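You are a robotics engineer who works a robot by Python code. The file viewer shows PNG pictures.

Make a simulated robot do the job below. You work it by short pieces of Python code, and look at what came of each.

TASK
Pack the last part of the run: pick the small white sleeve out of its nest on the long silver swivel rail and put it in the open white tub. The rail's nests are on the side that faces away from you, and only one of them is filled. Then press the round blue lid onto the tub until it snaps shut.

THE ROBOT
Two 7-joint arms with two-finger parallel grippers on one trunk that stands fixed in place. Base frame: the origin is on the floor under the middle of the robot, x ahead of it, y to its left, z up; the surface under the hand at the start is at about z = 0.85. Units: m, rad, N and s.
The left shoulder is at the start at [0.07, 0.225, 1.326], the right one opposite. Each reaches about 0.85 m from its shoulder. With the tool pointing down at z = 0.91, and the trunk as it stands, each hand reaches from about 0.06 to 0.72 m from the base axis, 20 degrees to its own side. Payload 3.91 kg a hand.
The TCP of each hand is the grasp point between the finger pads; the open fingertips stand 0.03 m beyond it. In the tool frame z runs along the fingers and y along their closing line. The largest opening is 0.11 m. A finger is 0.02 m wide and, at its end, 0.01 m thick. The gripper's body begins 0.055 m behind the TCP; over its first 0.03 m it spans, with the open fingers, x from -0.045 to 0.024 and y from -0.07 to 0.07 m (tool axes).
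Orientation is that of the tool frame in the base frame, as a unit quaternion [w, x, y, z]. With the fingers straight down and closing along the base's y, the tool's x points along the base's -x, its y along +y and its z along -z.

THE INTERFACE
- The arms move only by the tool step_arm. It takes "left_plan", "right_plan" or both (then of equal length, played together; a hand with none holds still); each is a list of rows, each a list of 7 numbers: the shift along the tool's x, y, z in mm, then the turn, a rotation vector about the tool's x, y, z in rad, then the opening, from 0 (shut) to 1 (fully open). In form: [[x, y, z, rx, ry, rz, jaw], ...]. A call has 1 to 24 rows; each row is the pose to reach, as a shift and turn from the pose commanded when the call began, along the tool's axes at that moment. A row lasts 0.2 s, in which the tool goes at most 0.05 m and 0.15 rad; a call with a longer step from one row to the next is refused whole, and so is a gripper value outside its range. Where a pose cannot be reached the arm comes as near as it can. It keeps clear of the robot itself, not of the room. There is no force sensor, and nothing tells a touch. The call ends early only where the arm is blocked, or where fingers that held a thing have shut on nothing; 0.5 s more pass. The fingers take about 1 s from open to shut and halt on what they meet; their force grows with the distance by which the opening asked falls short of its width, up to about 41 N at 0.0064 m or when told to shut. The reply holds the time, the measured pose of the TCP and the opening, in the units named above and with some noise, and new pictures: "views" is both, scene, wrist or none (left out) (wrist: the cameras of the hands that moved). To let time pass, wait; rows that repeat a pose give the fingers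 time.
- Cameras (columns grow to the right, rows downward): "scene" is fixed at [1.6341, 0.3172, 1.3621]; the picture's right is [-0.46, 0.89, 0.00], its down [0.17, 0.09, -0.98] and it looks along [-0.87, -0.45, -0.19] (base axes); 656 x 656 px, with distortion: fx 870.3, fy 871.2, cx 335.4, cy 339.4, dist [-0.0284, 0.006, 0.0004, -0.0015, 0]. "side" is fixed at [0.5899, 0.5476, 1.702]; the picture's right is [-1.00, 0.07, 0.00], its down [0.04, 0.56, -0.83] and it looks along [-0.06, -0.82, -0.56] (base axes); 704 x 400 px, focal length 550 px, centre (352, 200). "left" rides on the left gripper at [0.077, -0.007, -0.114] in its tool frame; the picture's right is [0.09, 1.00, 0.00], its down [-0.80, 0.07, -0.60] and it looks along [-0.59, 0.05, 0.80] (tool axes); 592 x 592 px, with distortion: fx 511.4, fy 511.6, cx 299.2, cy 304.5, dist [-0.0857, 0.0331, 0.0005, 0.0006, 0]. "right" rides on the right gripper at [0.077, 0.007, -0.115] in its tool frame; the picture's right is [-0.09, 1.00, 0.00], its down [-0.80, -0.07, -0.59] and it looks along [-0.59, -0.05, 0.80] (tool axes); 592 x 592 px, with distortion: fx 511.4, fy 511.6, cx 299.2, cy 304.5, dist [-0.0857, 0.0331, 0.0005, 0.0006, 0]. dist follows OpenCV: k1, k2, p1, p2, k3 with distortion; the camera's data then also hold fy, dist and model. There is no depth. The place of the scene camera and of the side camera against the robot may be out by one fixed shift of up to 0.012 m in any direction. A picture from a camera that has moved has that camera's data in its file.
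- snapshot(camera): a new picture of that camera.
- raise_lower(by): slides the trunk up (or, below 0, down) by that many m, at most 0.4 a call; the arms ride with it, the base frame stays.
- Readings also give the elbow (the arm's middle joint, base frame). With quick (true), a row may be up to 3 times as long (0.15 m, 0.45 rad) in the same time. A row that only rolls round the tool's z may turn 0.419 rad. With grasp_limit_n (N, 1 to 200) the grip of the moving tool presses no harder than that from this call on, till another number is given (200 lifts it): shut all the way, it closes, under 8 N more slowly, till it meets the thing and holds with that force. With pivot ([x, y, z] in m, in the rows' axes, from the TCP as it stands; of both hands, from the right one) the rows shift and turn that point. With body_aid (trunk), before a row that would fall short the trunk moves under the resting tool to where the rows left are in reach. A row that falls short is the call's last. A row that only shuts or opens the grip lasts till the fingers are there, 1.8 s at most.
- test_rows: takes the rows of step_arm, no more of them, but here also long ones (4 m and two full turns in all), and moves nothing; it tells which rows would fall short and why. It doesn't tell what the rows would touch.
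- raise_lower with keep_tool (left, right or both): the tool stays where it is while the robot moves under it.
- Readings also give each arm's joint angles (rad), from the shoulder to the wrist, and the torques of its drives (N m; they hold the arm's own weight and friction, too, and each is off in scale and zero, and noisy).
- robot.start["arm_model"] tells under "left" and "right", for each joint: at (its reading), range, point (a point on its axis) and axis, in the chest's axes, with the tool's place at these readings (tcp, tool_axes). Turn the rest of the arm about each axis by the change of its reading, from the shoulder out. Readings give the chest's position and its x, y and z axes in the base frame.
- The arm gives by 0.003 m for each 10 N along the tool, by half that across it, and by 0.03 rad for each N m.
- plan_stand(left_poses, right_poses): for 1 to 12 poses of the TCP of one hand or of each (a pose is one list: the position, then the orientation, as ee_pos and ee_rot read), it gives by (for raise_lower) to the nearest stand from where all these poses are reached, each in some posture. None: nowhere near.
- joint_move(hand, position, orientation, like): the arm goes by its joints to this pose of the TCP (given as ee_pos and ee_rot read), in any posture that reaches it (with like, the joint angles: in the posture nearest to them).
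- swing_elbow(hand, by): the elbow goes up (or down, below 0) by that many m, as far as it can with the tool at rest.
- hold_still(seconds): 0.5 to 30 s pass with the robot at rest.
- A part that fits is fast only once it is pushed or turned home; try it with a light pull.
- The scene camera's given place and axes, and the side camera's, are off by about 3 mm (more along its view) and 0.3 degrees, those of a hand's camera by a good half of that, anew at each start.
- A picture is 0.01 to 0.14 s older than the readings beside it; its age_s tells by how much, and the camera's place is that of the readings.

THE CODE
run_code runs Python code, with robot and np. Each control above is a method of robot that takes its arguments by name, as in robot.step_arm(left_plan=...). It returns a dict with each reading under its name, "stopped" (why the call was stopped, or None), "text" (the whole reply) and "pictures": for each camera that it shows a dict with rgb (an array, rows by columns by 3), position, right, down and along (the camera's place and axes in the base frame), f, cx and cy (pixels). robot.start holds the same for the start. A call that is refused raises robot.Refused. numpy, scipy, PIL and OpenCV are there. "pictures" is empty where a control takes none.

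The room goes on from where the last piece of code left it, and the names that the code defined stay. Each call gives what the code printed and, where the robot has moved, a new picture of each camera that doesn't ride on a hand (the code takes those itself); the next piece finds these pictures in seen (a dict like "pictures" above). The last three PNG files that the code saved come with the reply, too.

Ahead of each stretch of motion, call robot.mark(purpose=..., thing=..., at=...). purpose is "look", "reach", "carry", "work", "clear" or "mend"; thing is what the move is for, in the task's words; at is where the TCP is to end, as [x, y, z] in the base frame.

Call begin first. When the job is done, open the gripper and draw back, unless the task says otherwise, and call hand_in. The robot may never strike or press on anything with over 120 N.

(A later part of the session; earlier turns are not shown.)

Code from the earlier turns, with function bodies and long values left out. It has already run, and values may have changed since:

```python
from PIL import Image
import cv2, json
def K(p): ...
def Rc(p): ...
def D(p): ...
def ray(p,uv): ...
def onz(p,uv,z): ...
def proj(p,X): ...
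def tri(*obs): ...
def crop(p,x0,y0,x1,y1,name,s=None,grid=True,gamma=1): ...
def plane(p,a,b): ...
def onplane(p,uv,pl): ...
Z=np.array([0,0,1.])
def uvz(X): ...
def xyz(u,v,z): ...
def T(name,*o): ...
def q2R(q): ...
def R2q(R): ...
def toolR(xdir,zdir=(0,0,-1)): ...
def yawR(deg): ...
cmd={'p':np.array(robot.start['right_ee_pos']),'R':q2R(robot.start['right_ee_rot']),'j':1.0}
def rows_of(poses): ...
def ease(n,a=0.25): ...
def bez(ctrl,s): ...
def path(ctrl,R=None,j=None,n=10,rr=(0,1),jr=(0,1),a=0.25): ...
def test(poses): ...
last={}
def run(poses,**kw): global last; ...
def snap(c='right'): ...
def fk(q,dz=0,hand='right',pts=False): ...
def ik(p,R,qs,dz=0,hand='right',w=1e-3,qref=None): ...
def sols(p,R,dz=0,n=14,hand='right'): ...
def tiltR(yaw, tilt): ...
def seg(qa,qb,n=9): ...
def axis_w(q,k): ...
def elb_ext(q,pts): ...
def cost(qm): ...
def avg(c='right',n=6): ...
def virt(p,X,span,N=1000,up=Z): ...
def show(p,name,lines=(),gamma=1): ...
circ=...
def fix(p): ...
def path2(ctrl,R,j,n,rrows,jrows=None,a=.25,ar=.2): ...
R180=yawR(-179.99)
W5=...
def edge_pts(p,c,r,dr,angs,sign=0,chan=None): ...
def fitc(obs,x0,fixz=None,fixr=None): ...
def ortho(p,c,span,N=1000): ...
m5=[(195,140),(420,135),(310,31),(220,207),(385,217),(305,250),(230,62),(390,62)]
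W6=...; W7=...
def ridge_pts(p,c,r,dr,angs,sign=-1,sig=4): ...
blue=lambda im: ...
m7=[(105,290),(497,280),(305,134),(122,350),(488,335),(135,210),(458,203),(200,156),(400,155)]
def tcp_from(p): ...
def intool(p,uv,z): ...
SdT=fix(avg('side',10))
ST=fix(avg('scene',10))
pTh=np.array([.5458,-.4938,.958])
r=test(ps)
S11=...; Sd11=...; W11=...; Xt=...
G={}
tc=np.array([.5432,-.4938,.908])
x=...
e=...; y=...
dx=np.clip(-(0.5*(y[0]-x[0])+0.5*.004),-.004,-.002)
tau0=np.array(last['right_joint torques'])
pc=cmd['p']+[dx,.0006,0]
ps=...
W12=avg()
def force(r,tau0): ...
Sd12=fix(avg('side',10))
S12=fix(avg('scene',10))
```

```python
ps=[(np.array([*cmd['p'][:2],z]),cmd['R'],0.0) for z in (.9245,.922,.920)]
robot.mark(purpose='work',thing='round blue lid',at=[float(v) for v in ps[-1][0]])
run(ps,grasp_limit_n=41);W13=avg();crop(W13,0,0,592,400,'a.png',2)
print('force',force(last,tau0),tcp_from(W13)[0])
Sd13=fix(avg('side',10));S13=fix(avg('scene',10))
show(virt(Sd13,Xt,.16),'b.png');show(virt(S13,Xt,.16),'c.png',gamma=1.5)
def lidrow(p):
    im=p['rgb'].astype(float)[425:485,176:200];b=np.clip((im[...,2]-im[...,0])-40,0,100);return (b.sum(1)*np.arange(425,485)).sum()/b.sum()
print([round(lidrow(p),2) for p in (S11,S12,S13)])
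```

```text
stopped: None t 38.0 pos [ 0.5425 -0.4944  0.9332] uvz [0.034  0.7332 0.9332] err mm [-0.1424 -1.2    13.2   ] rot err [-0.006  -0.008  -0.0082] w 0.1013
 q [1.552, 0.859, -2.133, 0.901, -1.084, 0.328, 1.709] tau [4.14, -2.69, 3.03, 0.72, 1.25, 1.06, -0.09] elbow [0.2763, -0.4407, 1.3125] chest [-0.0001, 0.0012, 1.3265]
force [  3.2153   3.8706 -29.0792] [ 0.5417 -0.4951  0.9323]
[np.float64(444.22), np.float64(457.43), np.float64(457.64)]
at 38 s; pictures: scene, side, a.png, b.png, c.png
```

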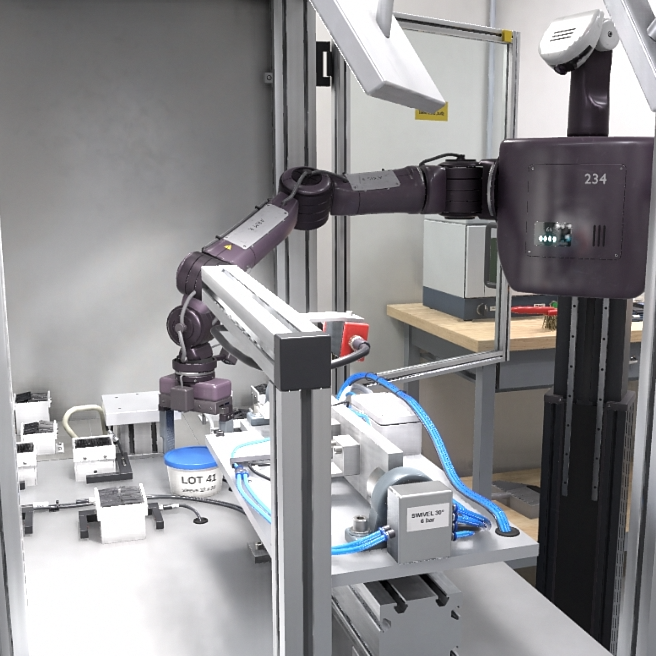

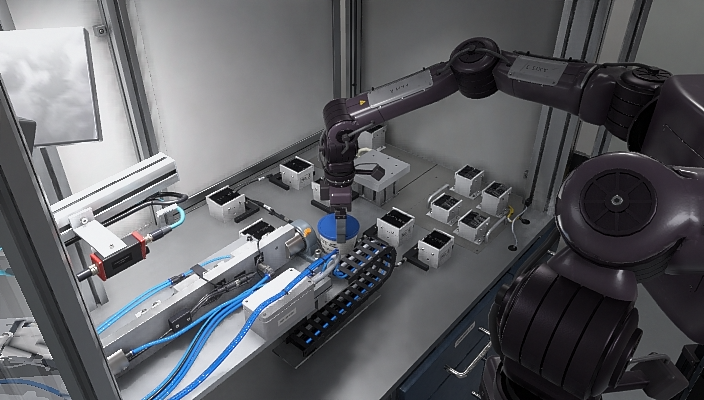

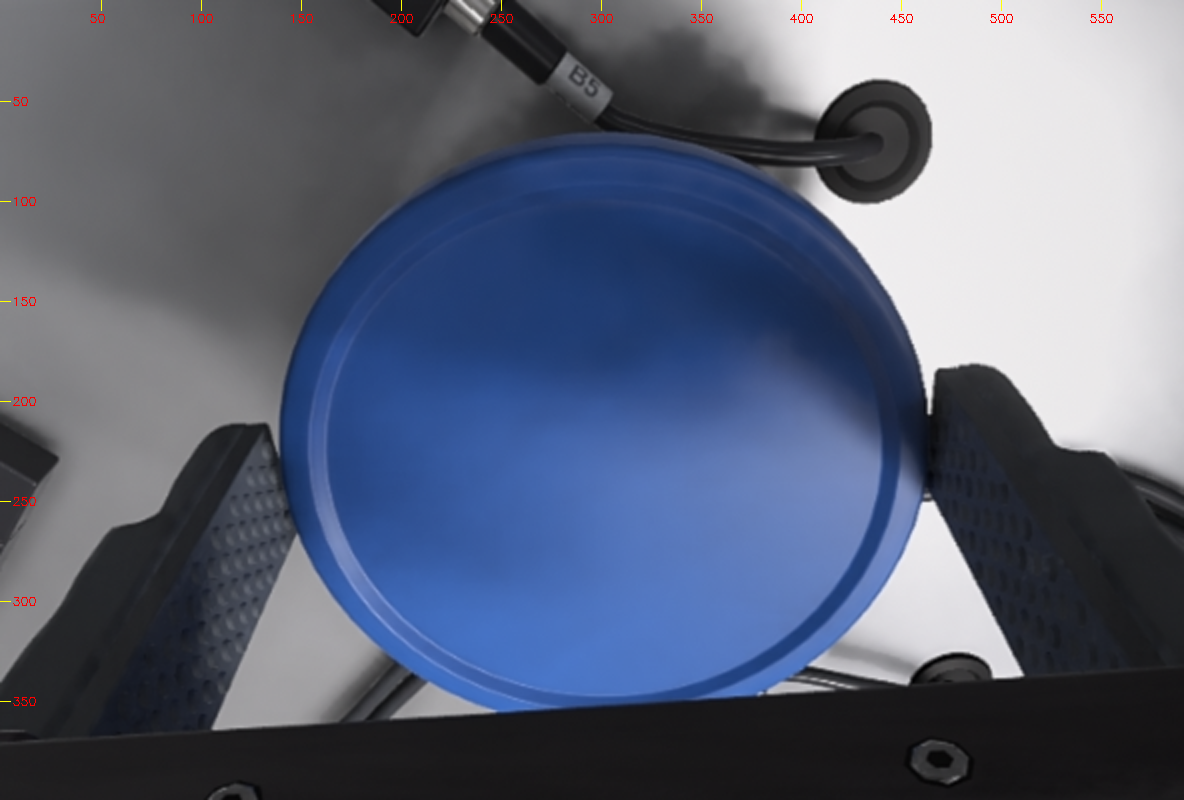

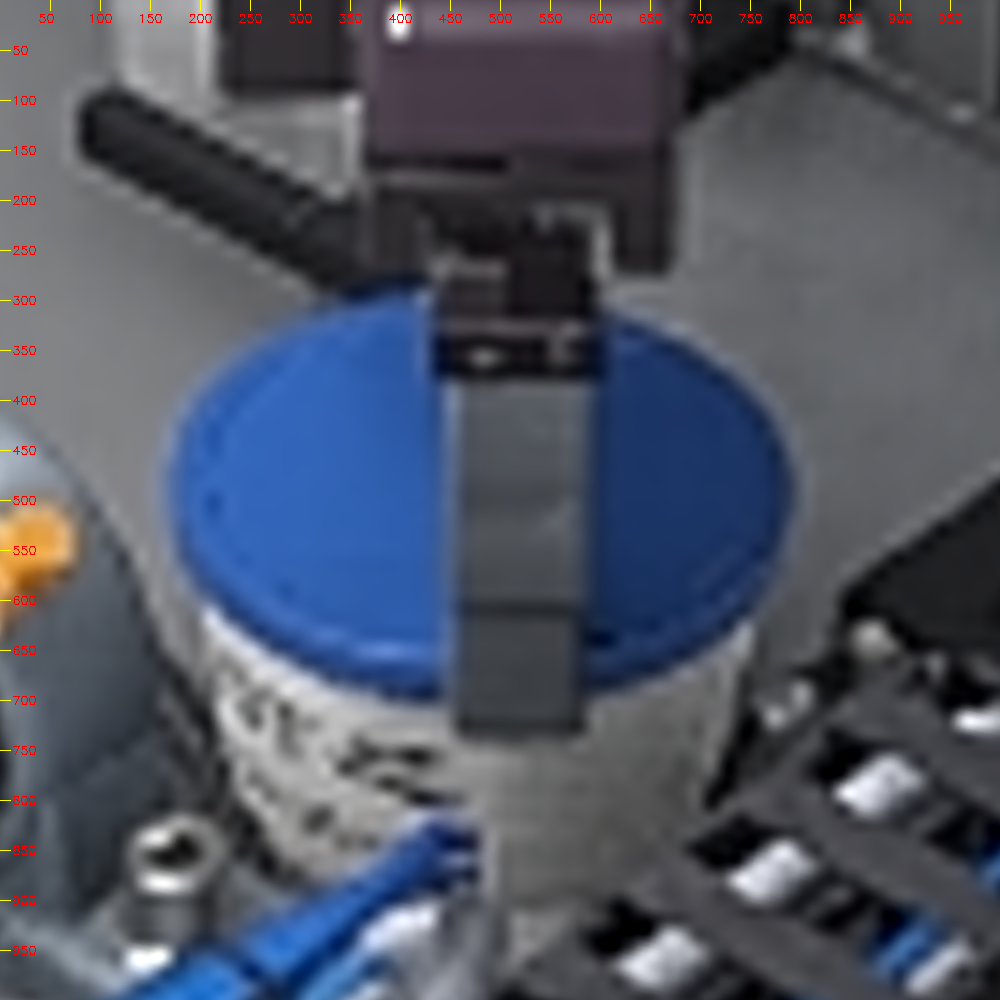

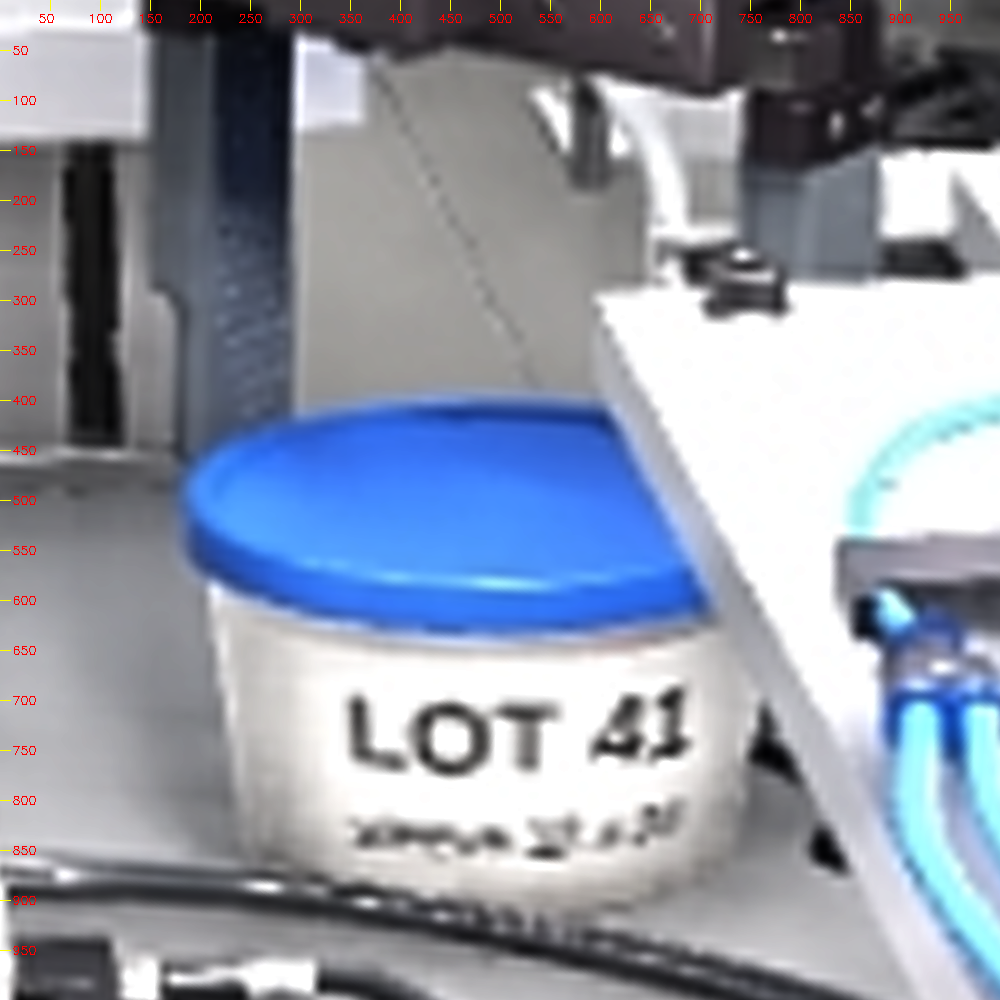

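```python
ps=[(np.array([*cmd['p'][:2],z]),cmd['R'],0.0) for z in (.926,.933,.938,.941)]
robot.mark(purpose='work',thing='round blue lid',at=[float(v) for v in ps[-1][0]])
run(ps);W14=avg();crop(W14,0,0,592,400,'a.png',2)
print('force',force(last,tau0),tcp_from(W14)[0])
Sd14=fix(avg('side',10));S14=fix(avg('scene',10))
show(virt(Sd14,Xt,.16),'b.png');show(virt(S14,Xt,.16),'c.png',gamma=1.5)
print([round(lidrow(p),2) for p in (S11,S12,S13,S14)])
```

```text
stopped: None t 39.3 pos [ 0.5426 -0.4924  0.9409] uvz [0.0355 0.7319 0.9409] err mm [-0.0424  0.8    -0.1   ] rot err [ 0.004  -0.004  -0.0002] w 0.1013
 q [1.581, 0.887, -2.122, 0.946, -1.112, 0.314, 1.703] tau [16.56, 0.31, 6.08, -4.07, -0.13, 0.21, -0.1] elbow [0.2753, -0.4453, 1.3211] chest [0.0053, -0.0019, 1.3255]
force [-1.005  -0.2265  0.6958] [ 0.5423 -0.4941  0.9416]
[np.float64(444.22), np.float64(457.43), np.float64(457.64), np.float64(453.43)]
at 39 s; pictures: scene, side, a.png, b.png, c.png
```

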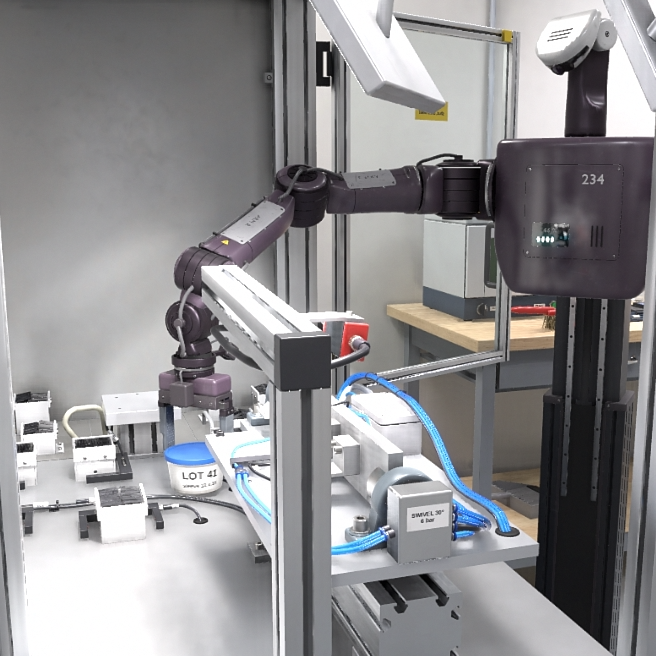

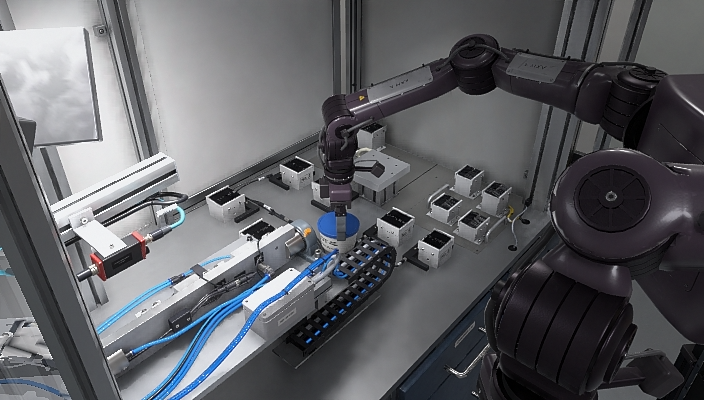

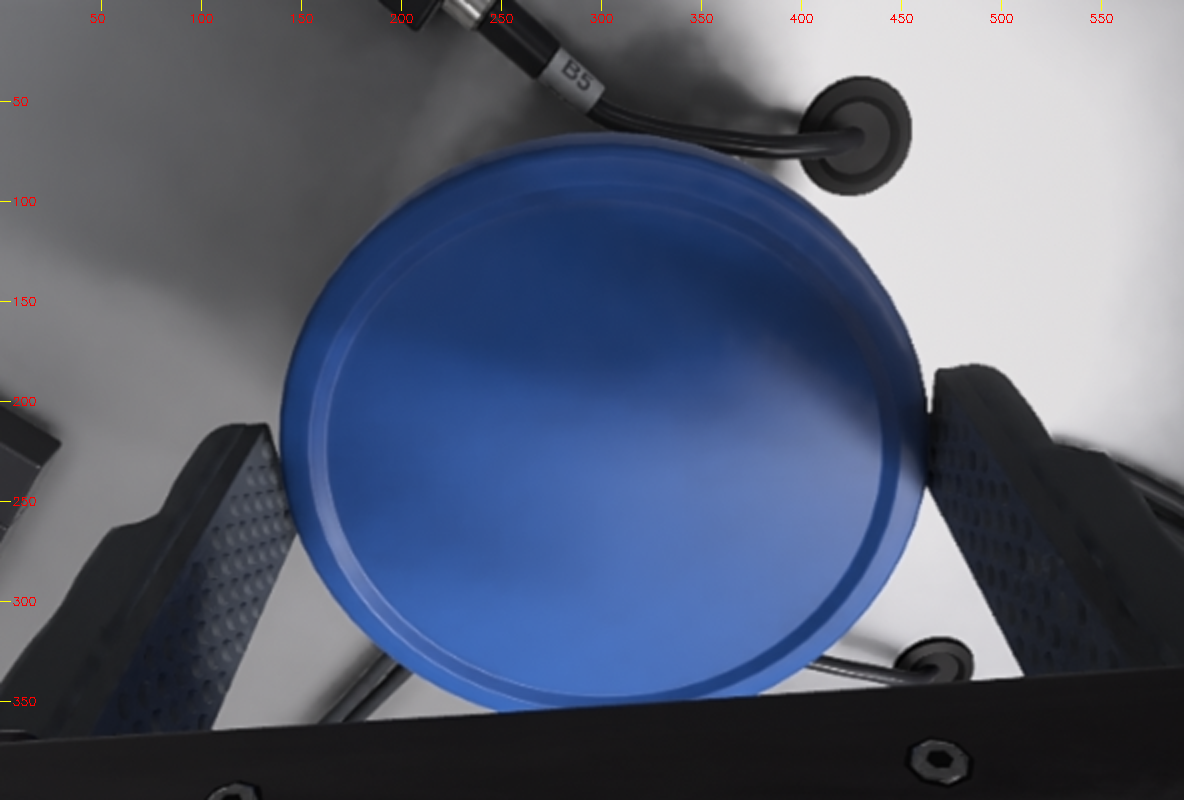

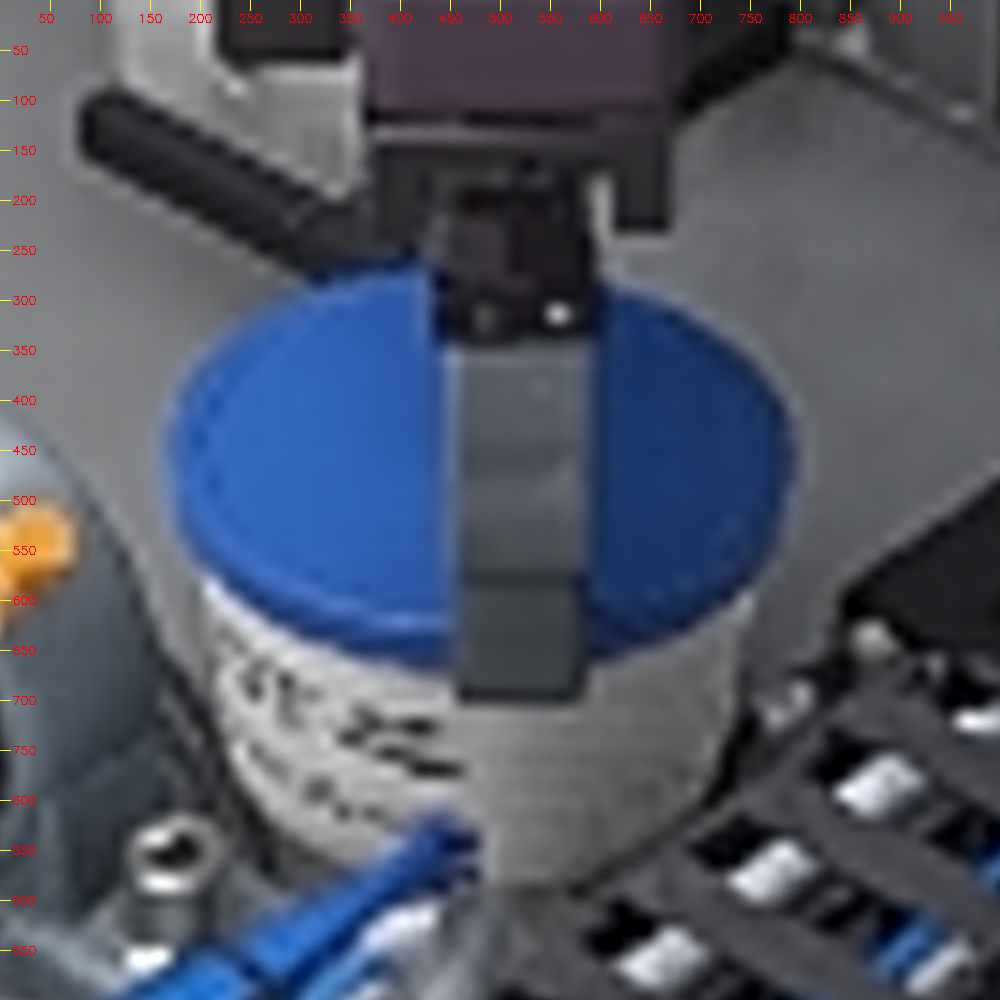

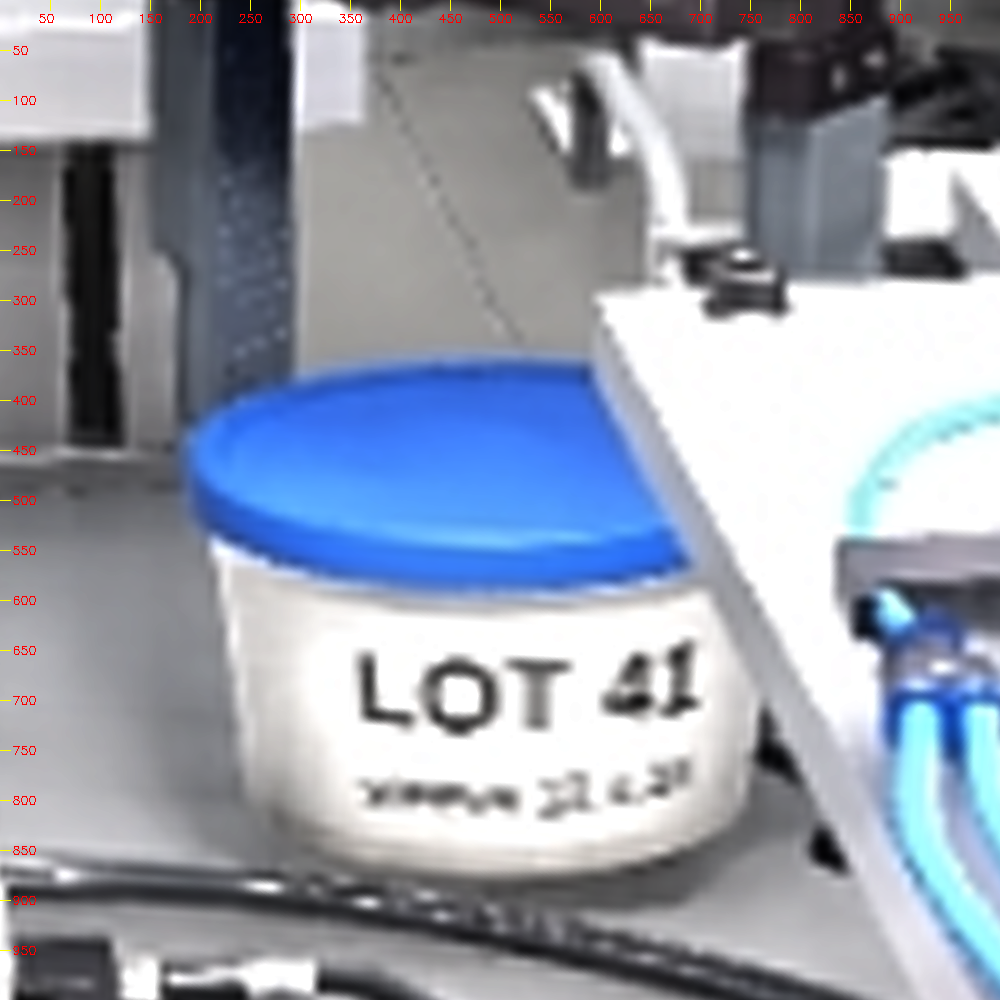

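```python
xy=cmd['p'][:2].copy()
ps=[(np.array([*xy,z]),cmd['R'],0.0) for z in (.938,.935,.9335)]
robot.mark(purpose='carry',thing='white tub with the blue lid',at=[float(v) for v in ps[-1][0]])
run(ps)
pE=np.array([xy[0]-.03,xy[1]+.005,1.08])
robot.mark(purpose='clear',thing='round blue lid',at=[float(v) for v in pE])
ps=[(cmd['p'],cmd['R'],1.0)]+[(p,R,1.0) for p,R,j in path([cmd['p']+Z*.10,pE],n=8,a=.4)]
run(ps)
W15=avg();crop(W15,0,0,592,400,'a.png',2)
Sd15=fix(avg('side',10));S15=fix(avg('scene',10))
crop(Sd15,80,170,440,400,'b.png',3);show(virt(S15,Xt,.16),'c.png',gamma=1.5)
print([round(lidrow(p),2) for p in (S12,S13,S14,S15)])
```

```text
stopped: None t 40.0 pos [ 0.542  -0.4937  0.9353] uvz [0.0342 0.7324 0.9353] err mm [-0.6424 -0.5     1.8   ] rot err [ 0.002  -0.006  -0.0002] w 0.1013
 q [1.564, 0.883, -2.119, 0.939, -1.098, 0.312, 1.705] tau [14.41, 0.27, 5.73, -3.48, -0.06, 0.28, -0.1] elbow [0.2716, -0.4485, 1.3158] chest [0.0056, -0.0018, 1.3257]
stopped: None t 42.7 pos [ 0.5123 -0.4876  1.0788] uvz [0.0175 0.707  1.0788] err mm [-0.3424  0.6    -1.2   ] rot err [ 0.002  -0.002   0.0018] w 0.11
 q [1.951, 1.07, -2.103, 1.234, -1.443, 0.234, 1.702] tau [13.65, -3.34, 8.02, -2.72, -0.09, 0.06, 0.05] elbow [0.2208, -0.4795, 1.376] chest [0.0056, -0.0018, 1.3259]
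[np.float64(457.43), np.float64(457.64), np.float64(453.43), np.float64(457.32)]
at 43 s; pictures: scene, side, a.png, b.png, c.png
```

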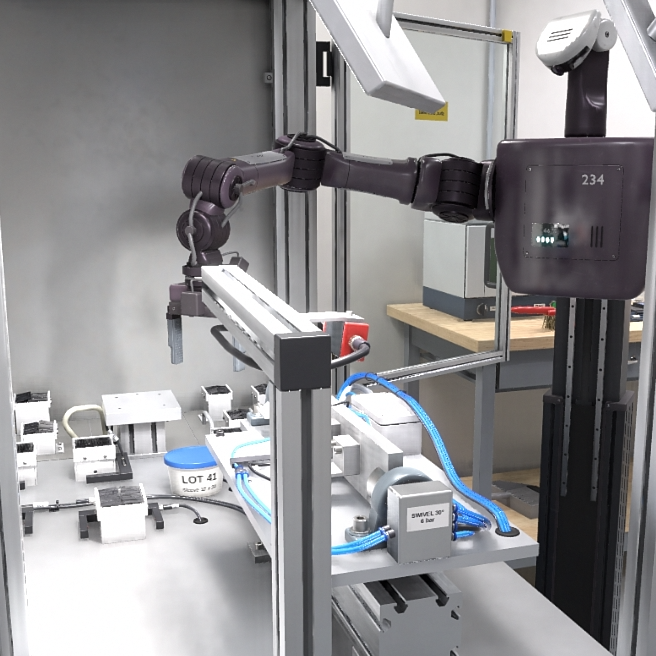

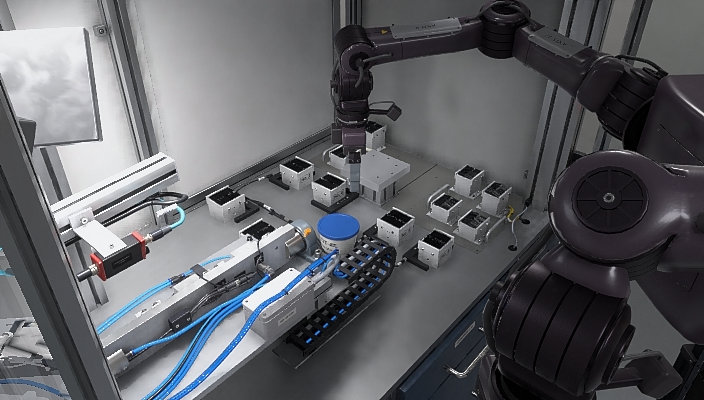

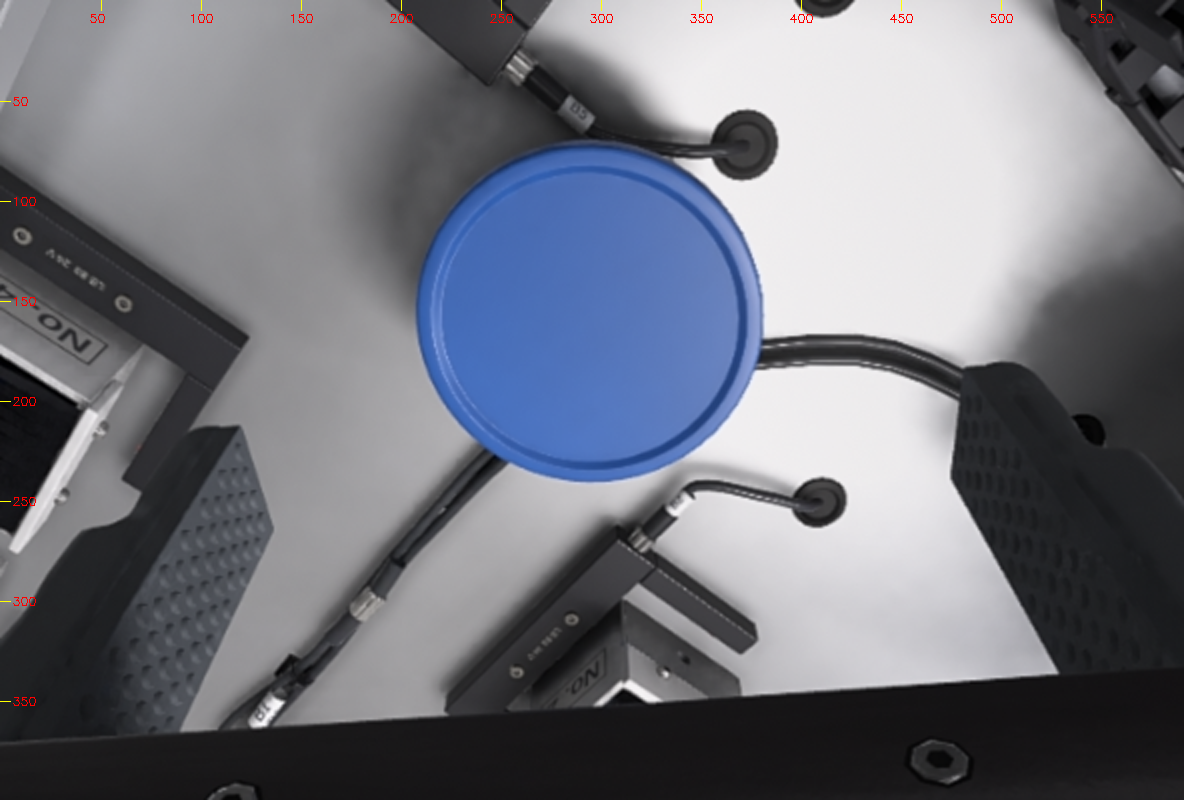

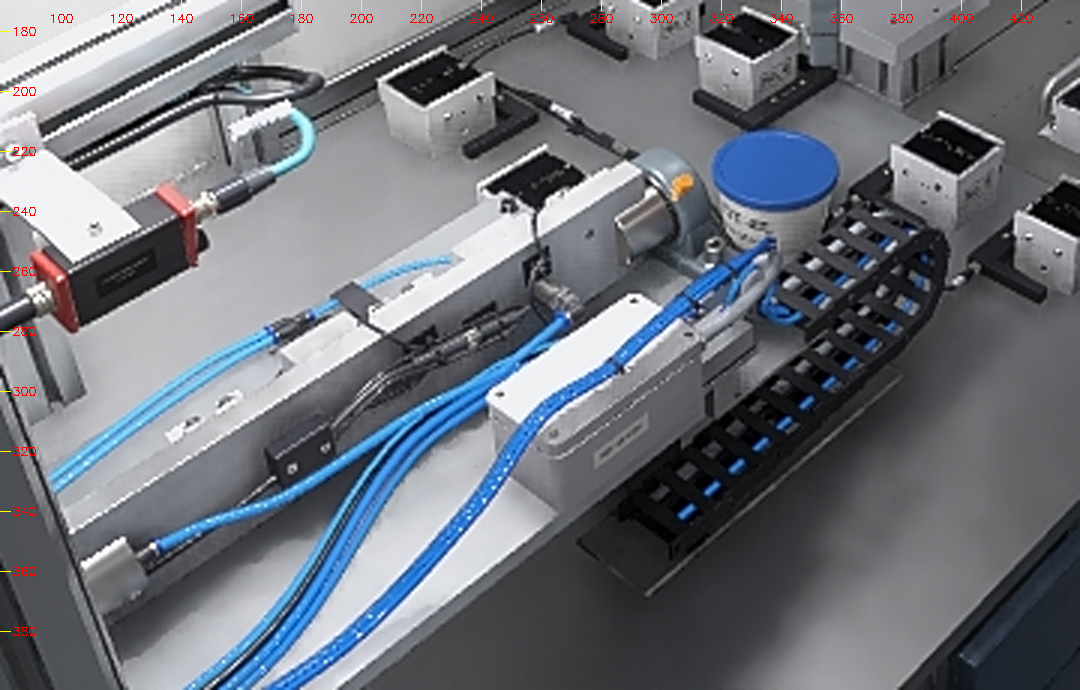

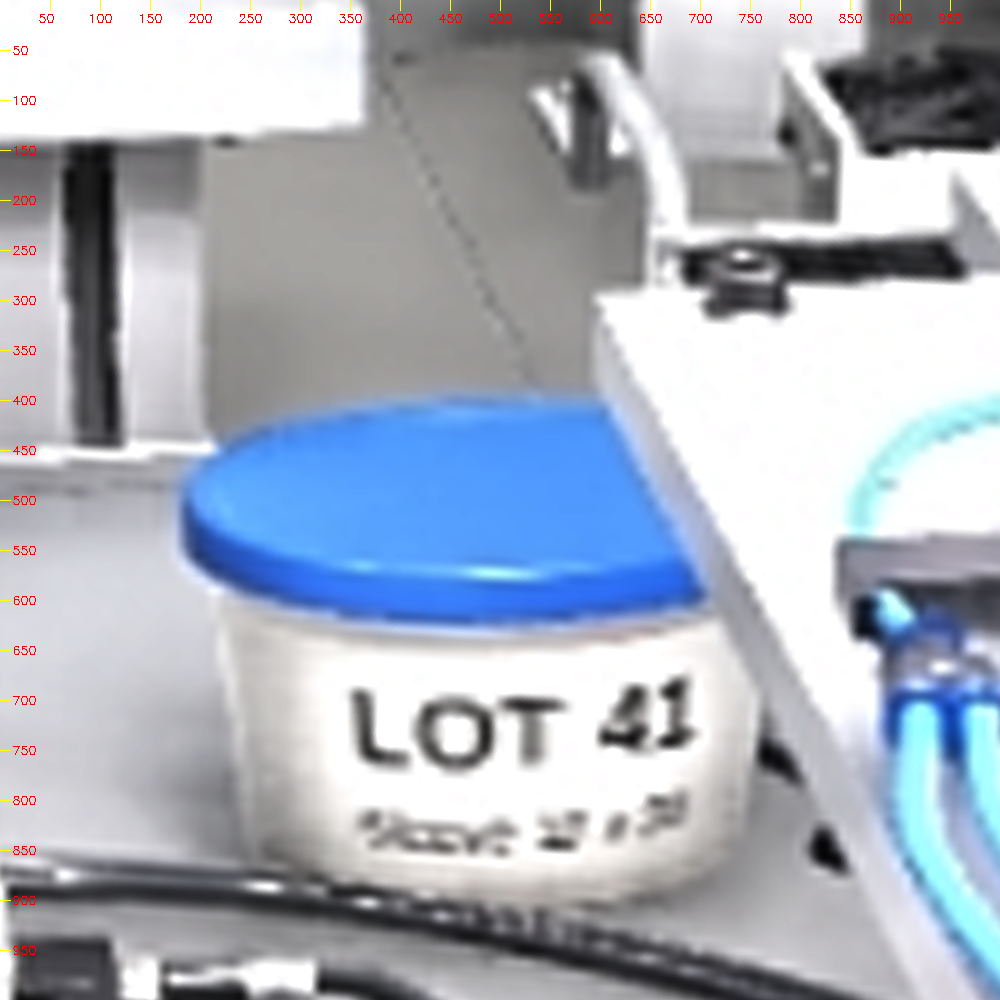

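```python
S16=fix(avg('scene',10));Sd16=fix(avg('side',10));W16=avg()
a=np.vstack([np.hstack([virt(p,Xt-Z*.02,.13,500)['rgb'] for p in row]) for row in [(ST,S13,S16),(SdT,Sd13,Sd16)]])
for y in range(0,1000,50): a[y,::4]=(255,0,0)
Image.fromarray(a).save('a.png')
def shift(p,q,box):
    x0,y0,x1,y1=box;A=p['rgb'][y0:y1,x0:x1].mean(2).astype('f4');B=q['rgb'].mean(2).astype('f4')
    M=np.array([[1,0,x0],[0,1,y0]],'f4');c,M=cv2.findTransformECC(A,B,M,cv2.MOTION_TRANSLATION,(3,100,1e-6),None,1);return (M[:,2]-[x0,y0]).round(2),round(c,3)
for nm,p,q in [('11',S11,Sd11),('12',S12,Sd12),('13',S13,Sd13),('15',S15,Sd15),('16',S16,Sd16)]:
    print(nm,shift(ST,p,(179,476,218,494)),shift(SdT,q,(321,242,337,250)),'ref',shift(ST,p,(90,480,150,540)))
for nm,p in [('12',W12),('13',W13),('16',W16)]:
    g_=np.array([.5097,-.4417,.851,.0108])
    for it in range(3):
        g=edge_pts(p,g_[:3],g_[3],.003,np.r_[-40:220:6],+1);g_,e=fitc([(p,g)],g_,fixz=.851)
    x=np.array([.5435,-.4938,.911,.0503])
    for it in range(3):
        o=edge_pts(p,x[:3],x[3],.005,np.r_[30:75:3,105:135:3,-75:-25:3,-135:-105:3],-1,blue);x,e=fitc([(p,o)],x,fixz=.911)
    print(nm,x,e,x[:2]-g_[:2])
```

```text
11 (array([ 0., -0.]), 1.0) (array([-0.  , -0.02]), 0.997) ref (array([-0.02,  0.01]), 0.997)
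12 (array([-0.15, -0.48]), 0.894) (array([-0.04, -0.1 ]), 0.944) ref (array([-0.02,  0.  ]), 0.998)
13 (array([-0.3 , -0.52]), 0.895) (array([ 0.  , -0.17]), 0.908) ref (array([-0.02,  0.  ]), 0.998)
15 (array([ 0.2 , -1.13]), 0.933) (array([-0.19, -0.43]), 0.798) ref (array([0.  , 0.02]), 1.0)
16 (array([ 0.2 , -1.13]), 0.933) (array([-0.19, -0.43]), 0.798) ref (array([0.  , 0.02]), 1.0)
12 [ 0.5442 -0.4941  0.911   0.0503] 0.00018691786619298711 [ 0.0339 -0.0522]
13 [ 0.543  -0.4946  0.911   0.0494] 0.00012164531333628062 [ 0.0332 -0.0518]
16 [ 0.5437 -0.4946  0.911   0.0498] 0.00024686224022220024 [ 0.0334 -0.052 ]
at 43 s; pictures: a.png
```

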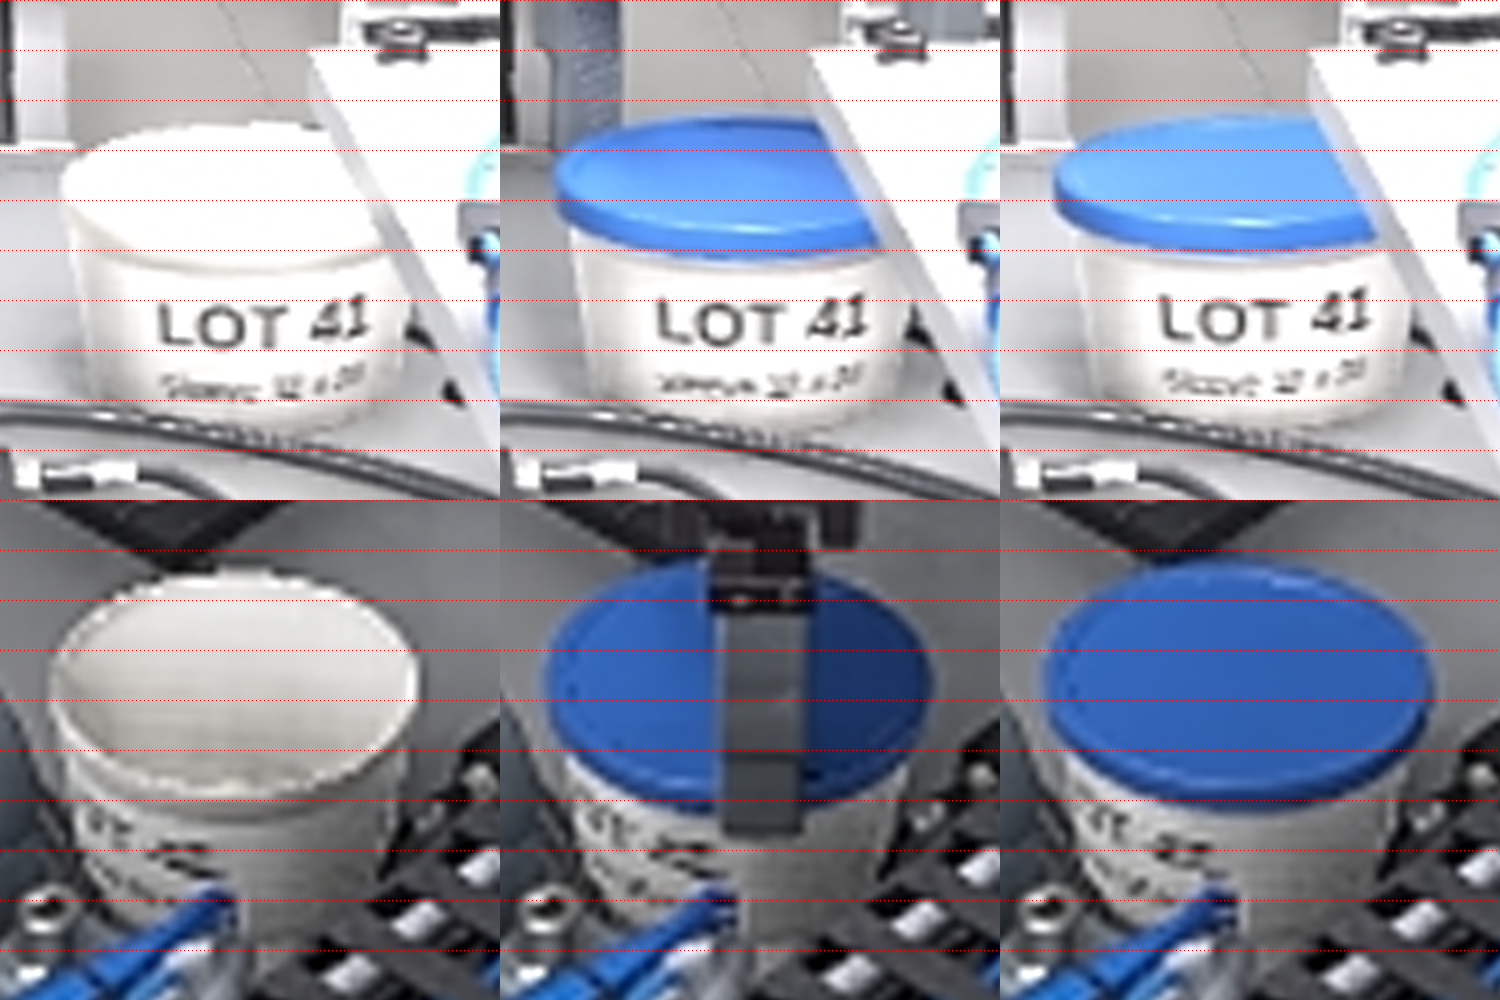

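Request:
hand_in()

```text
Handed in.
```

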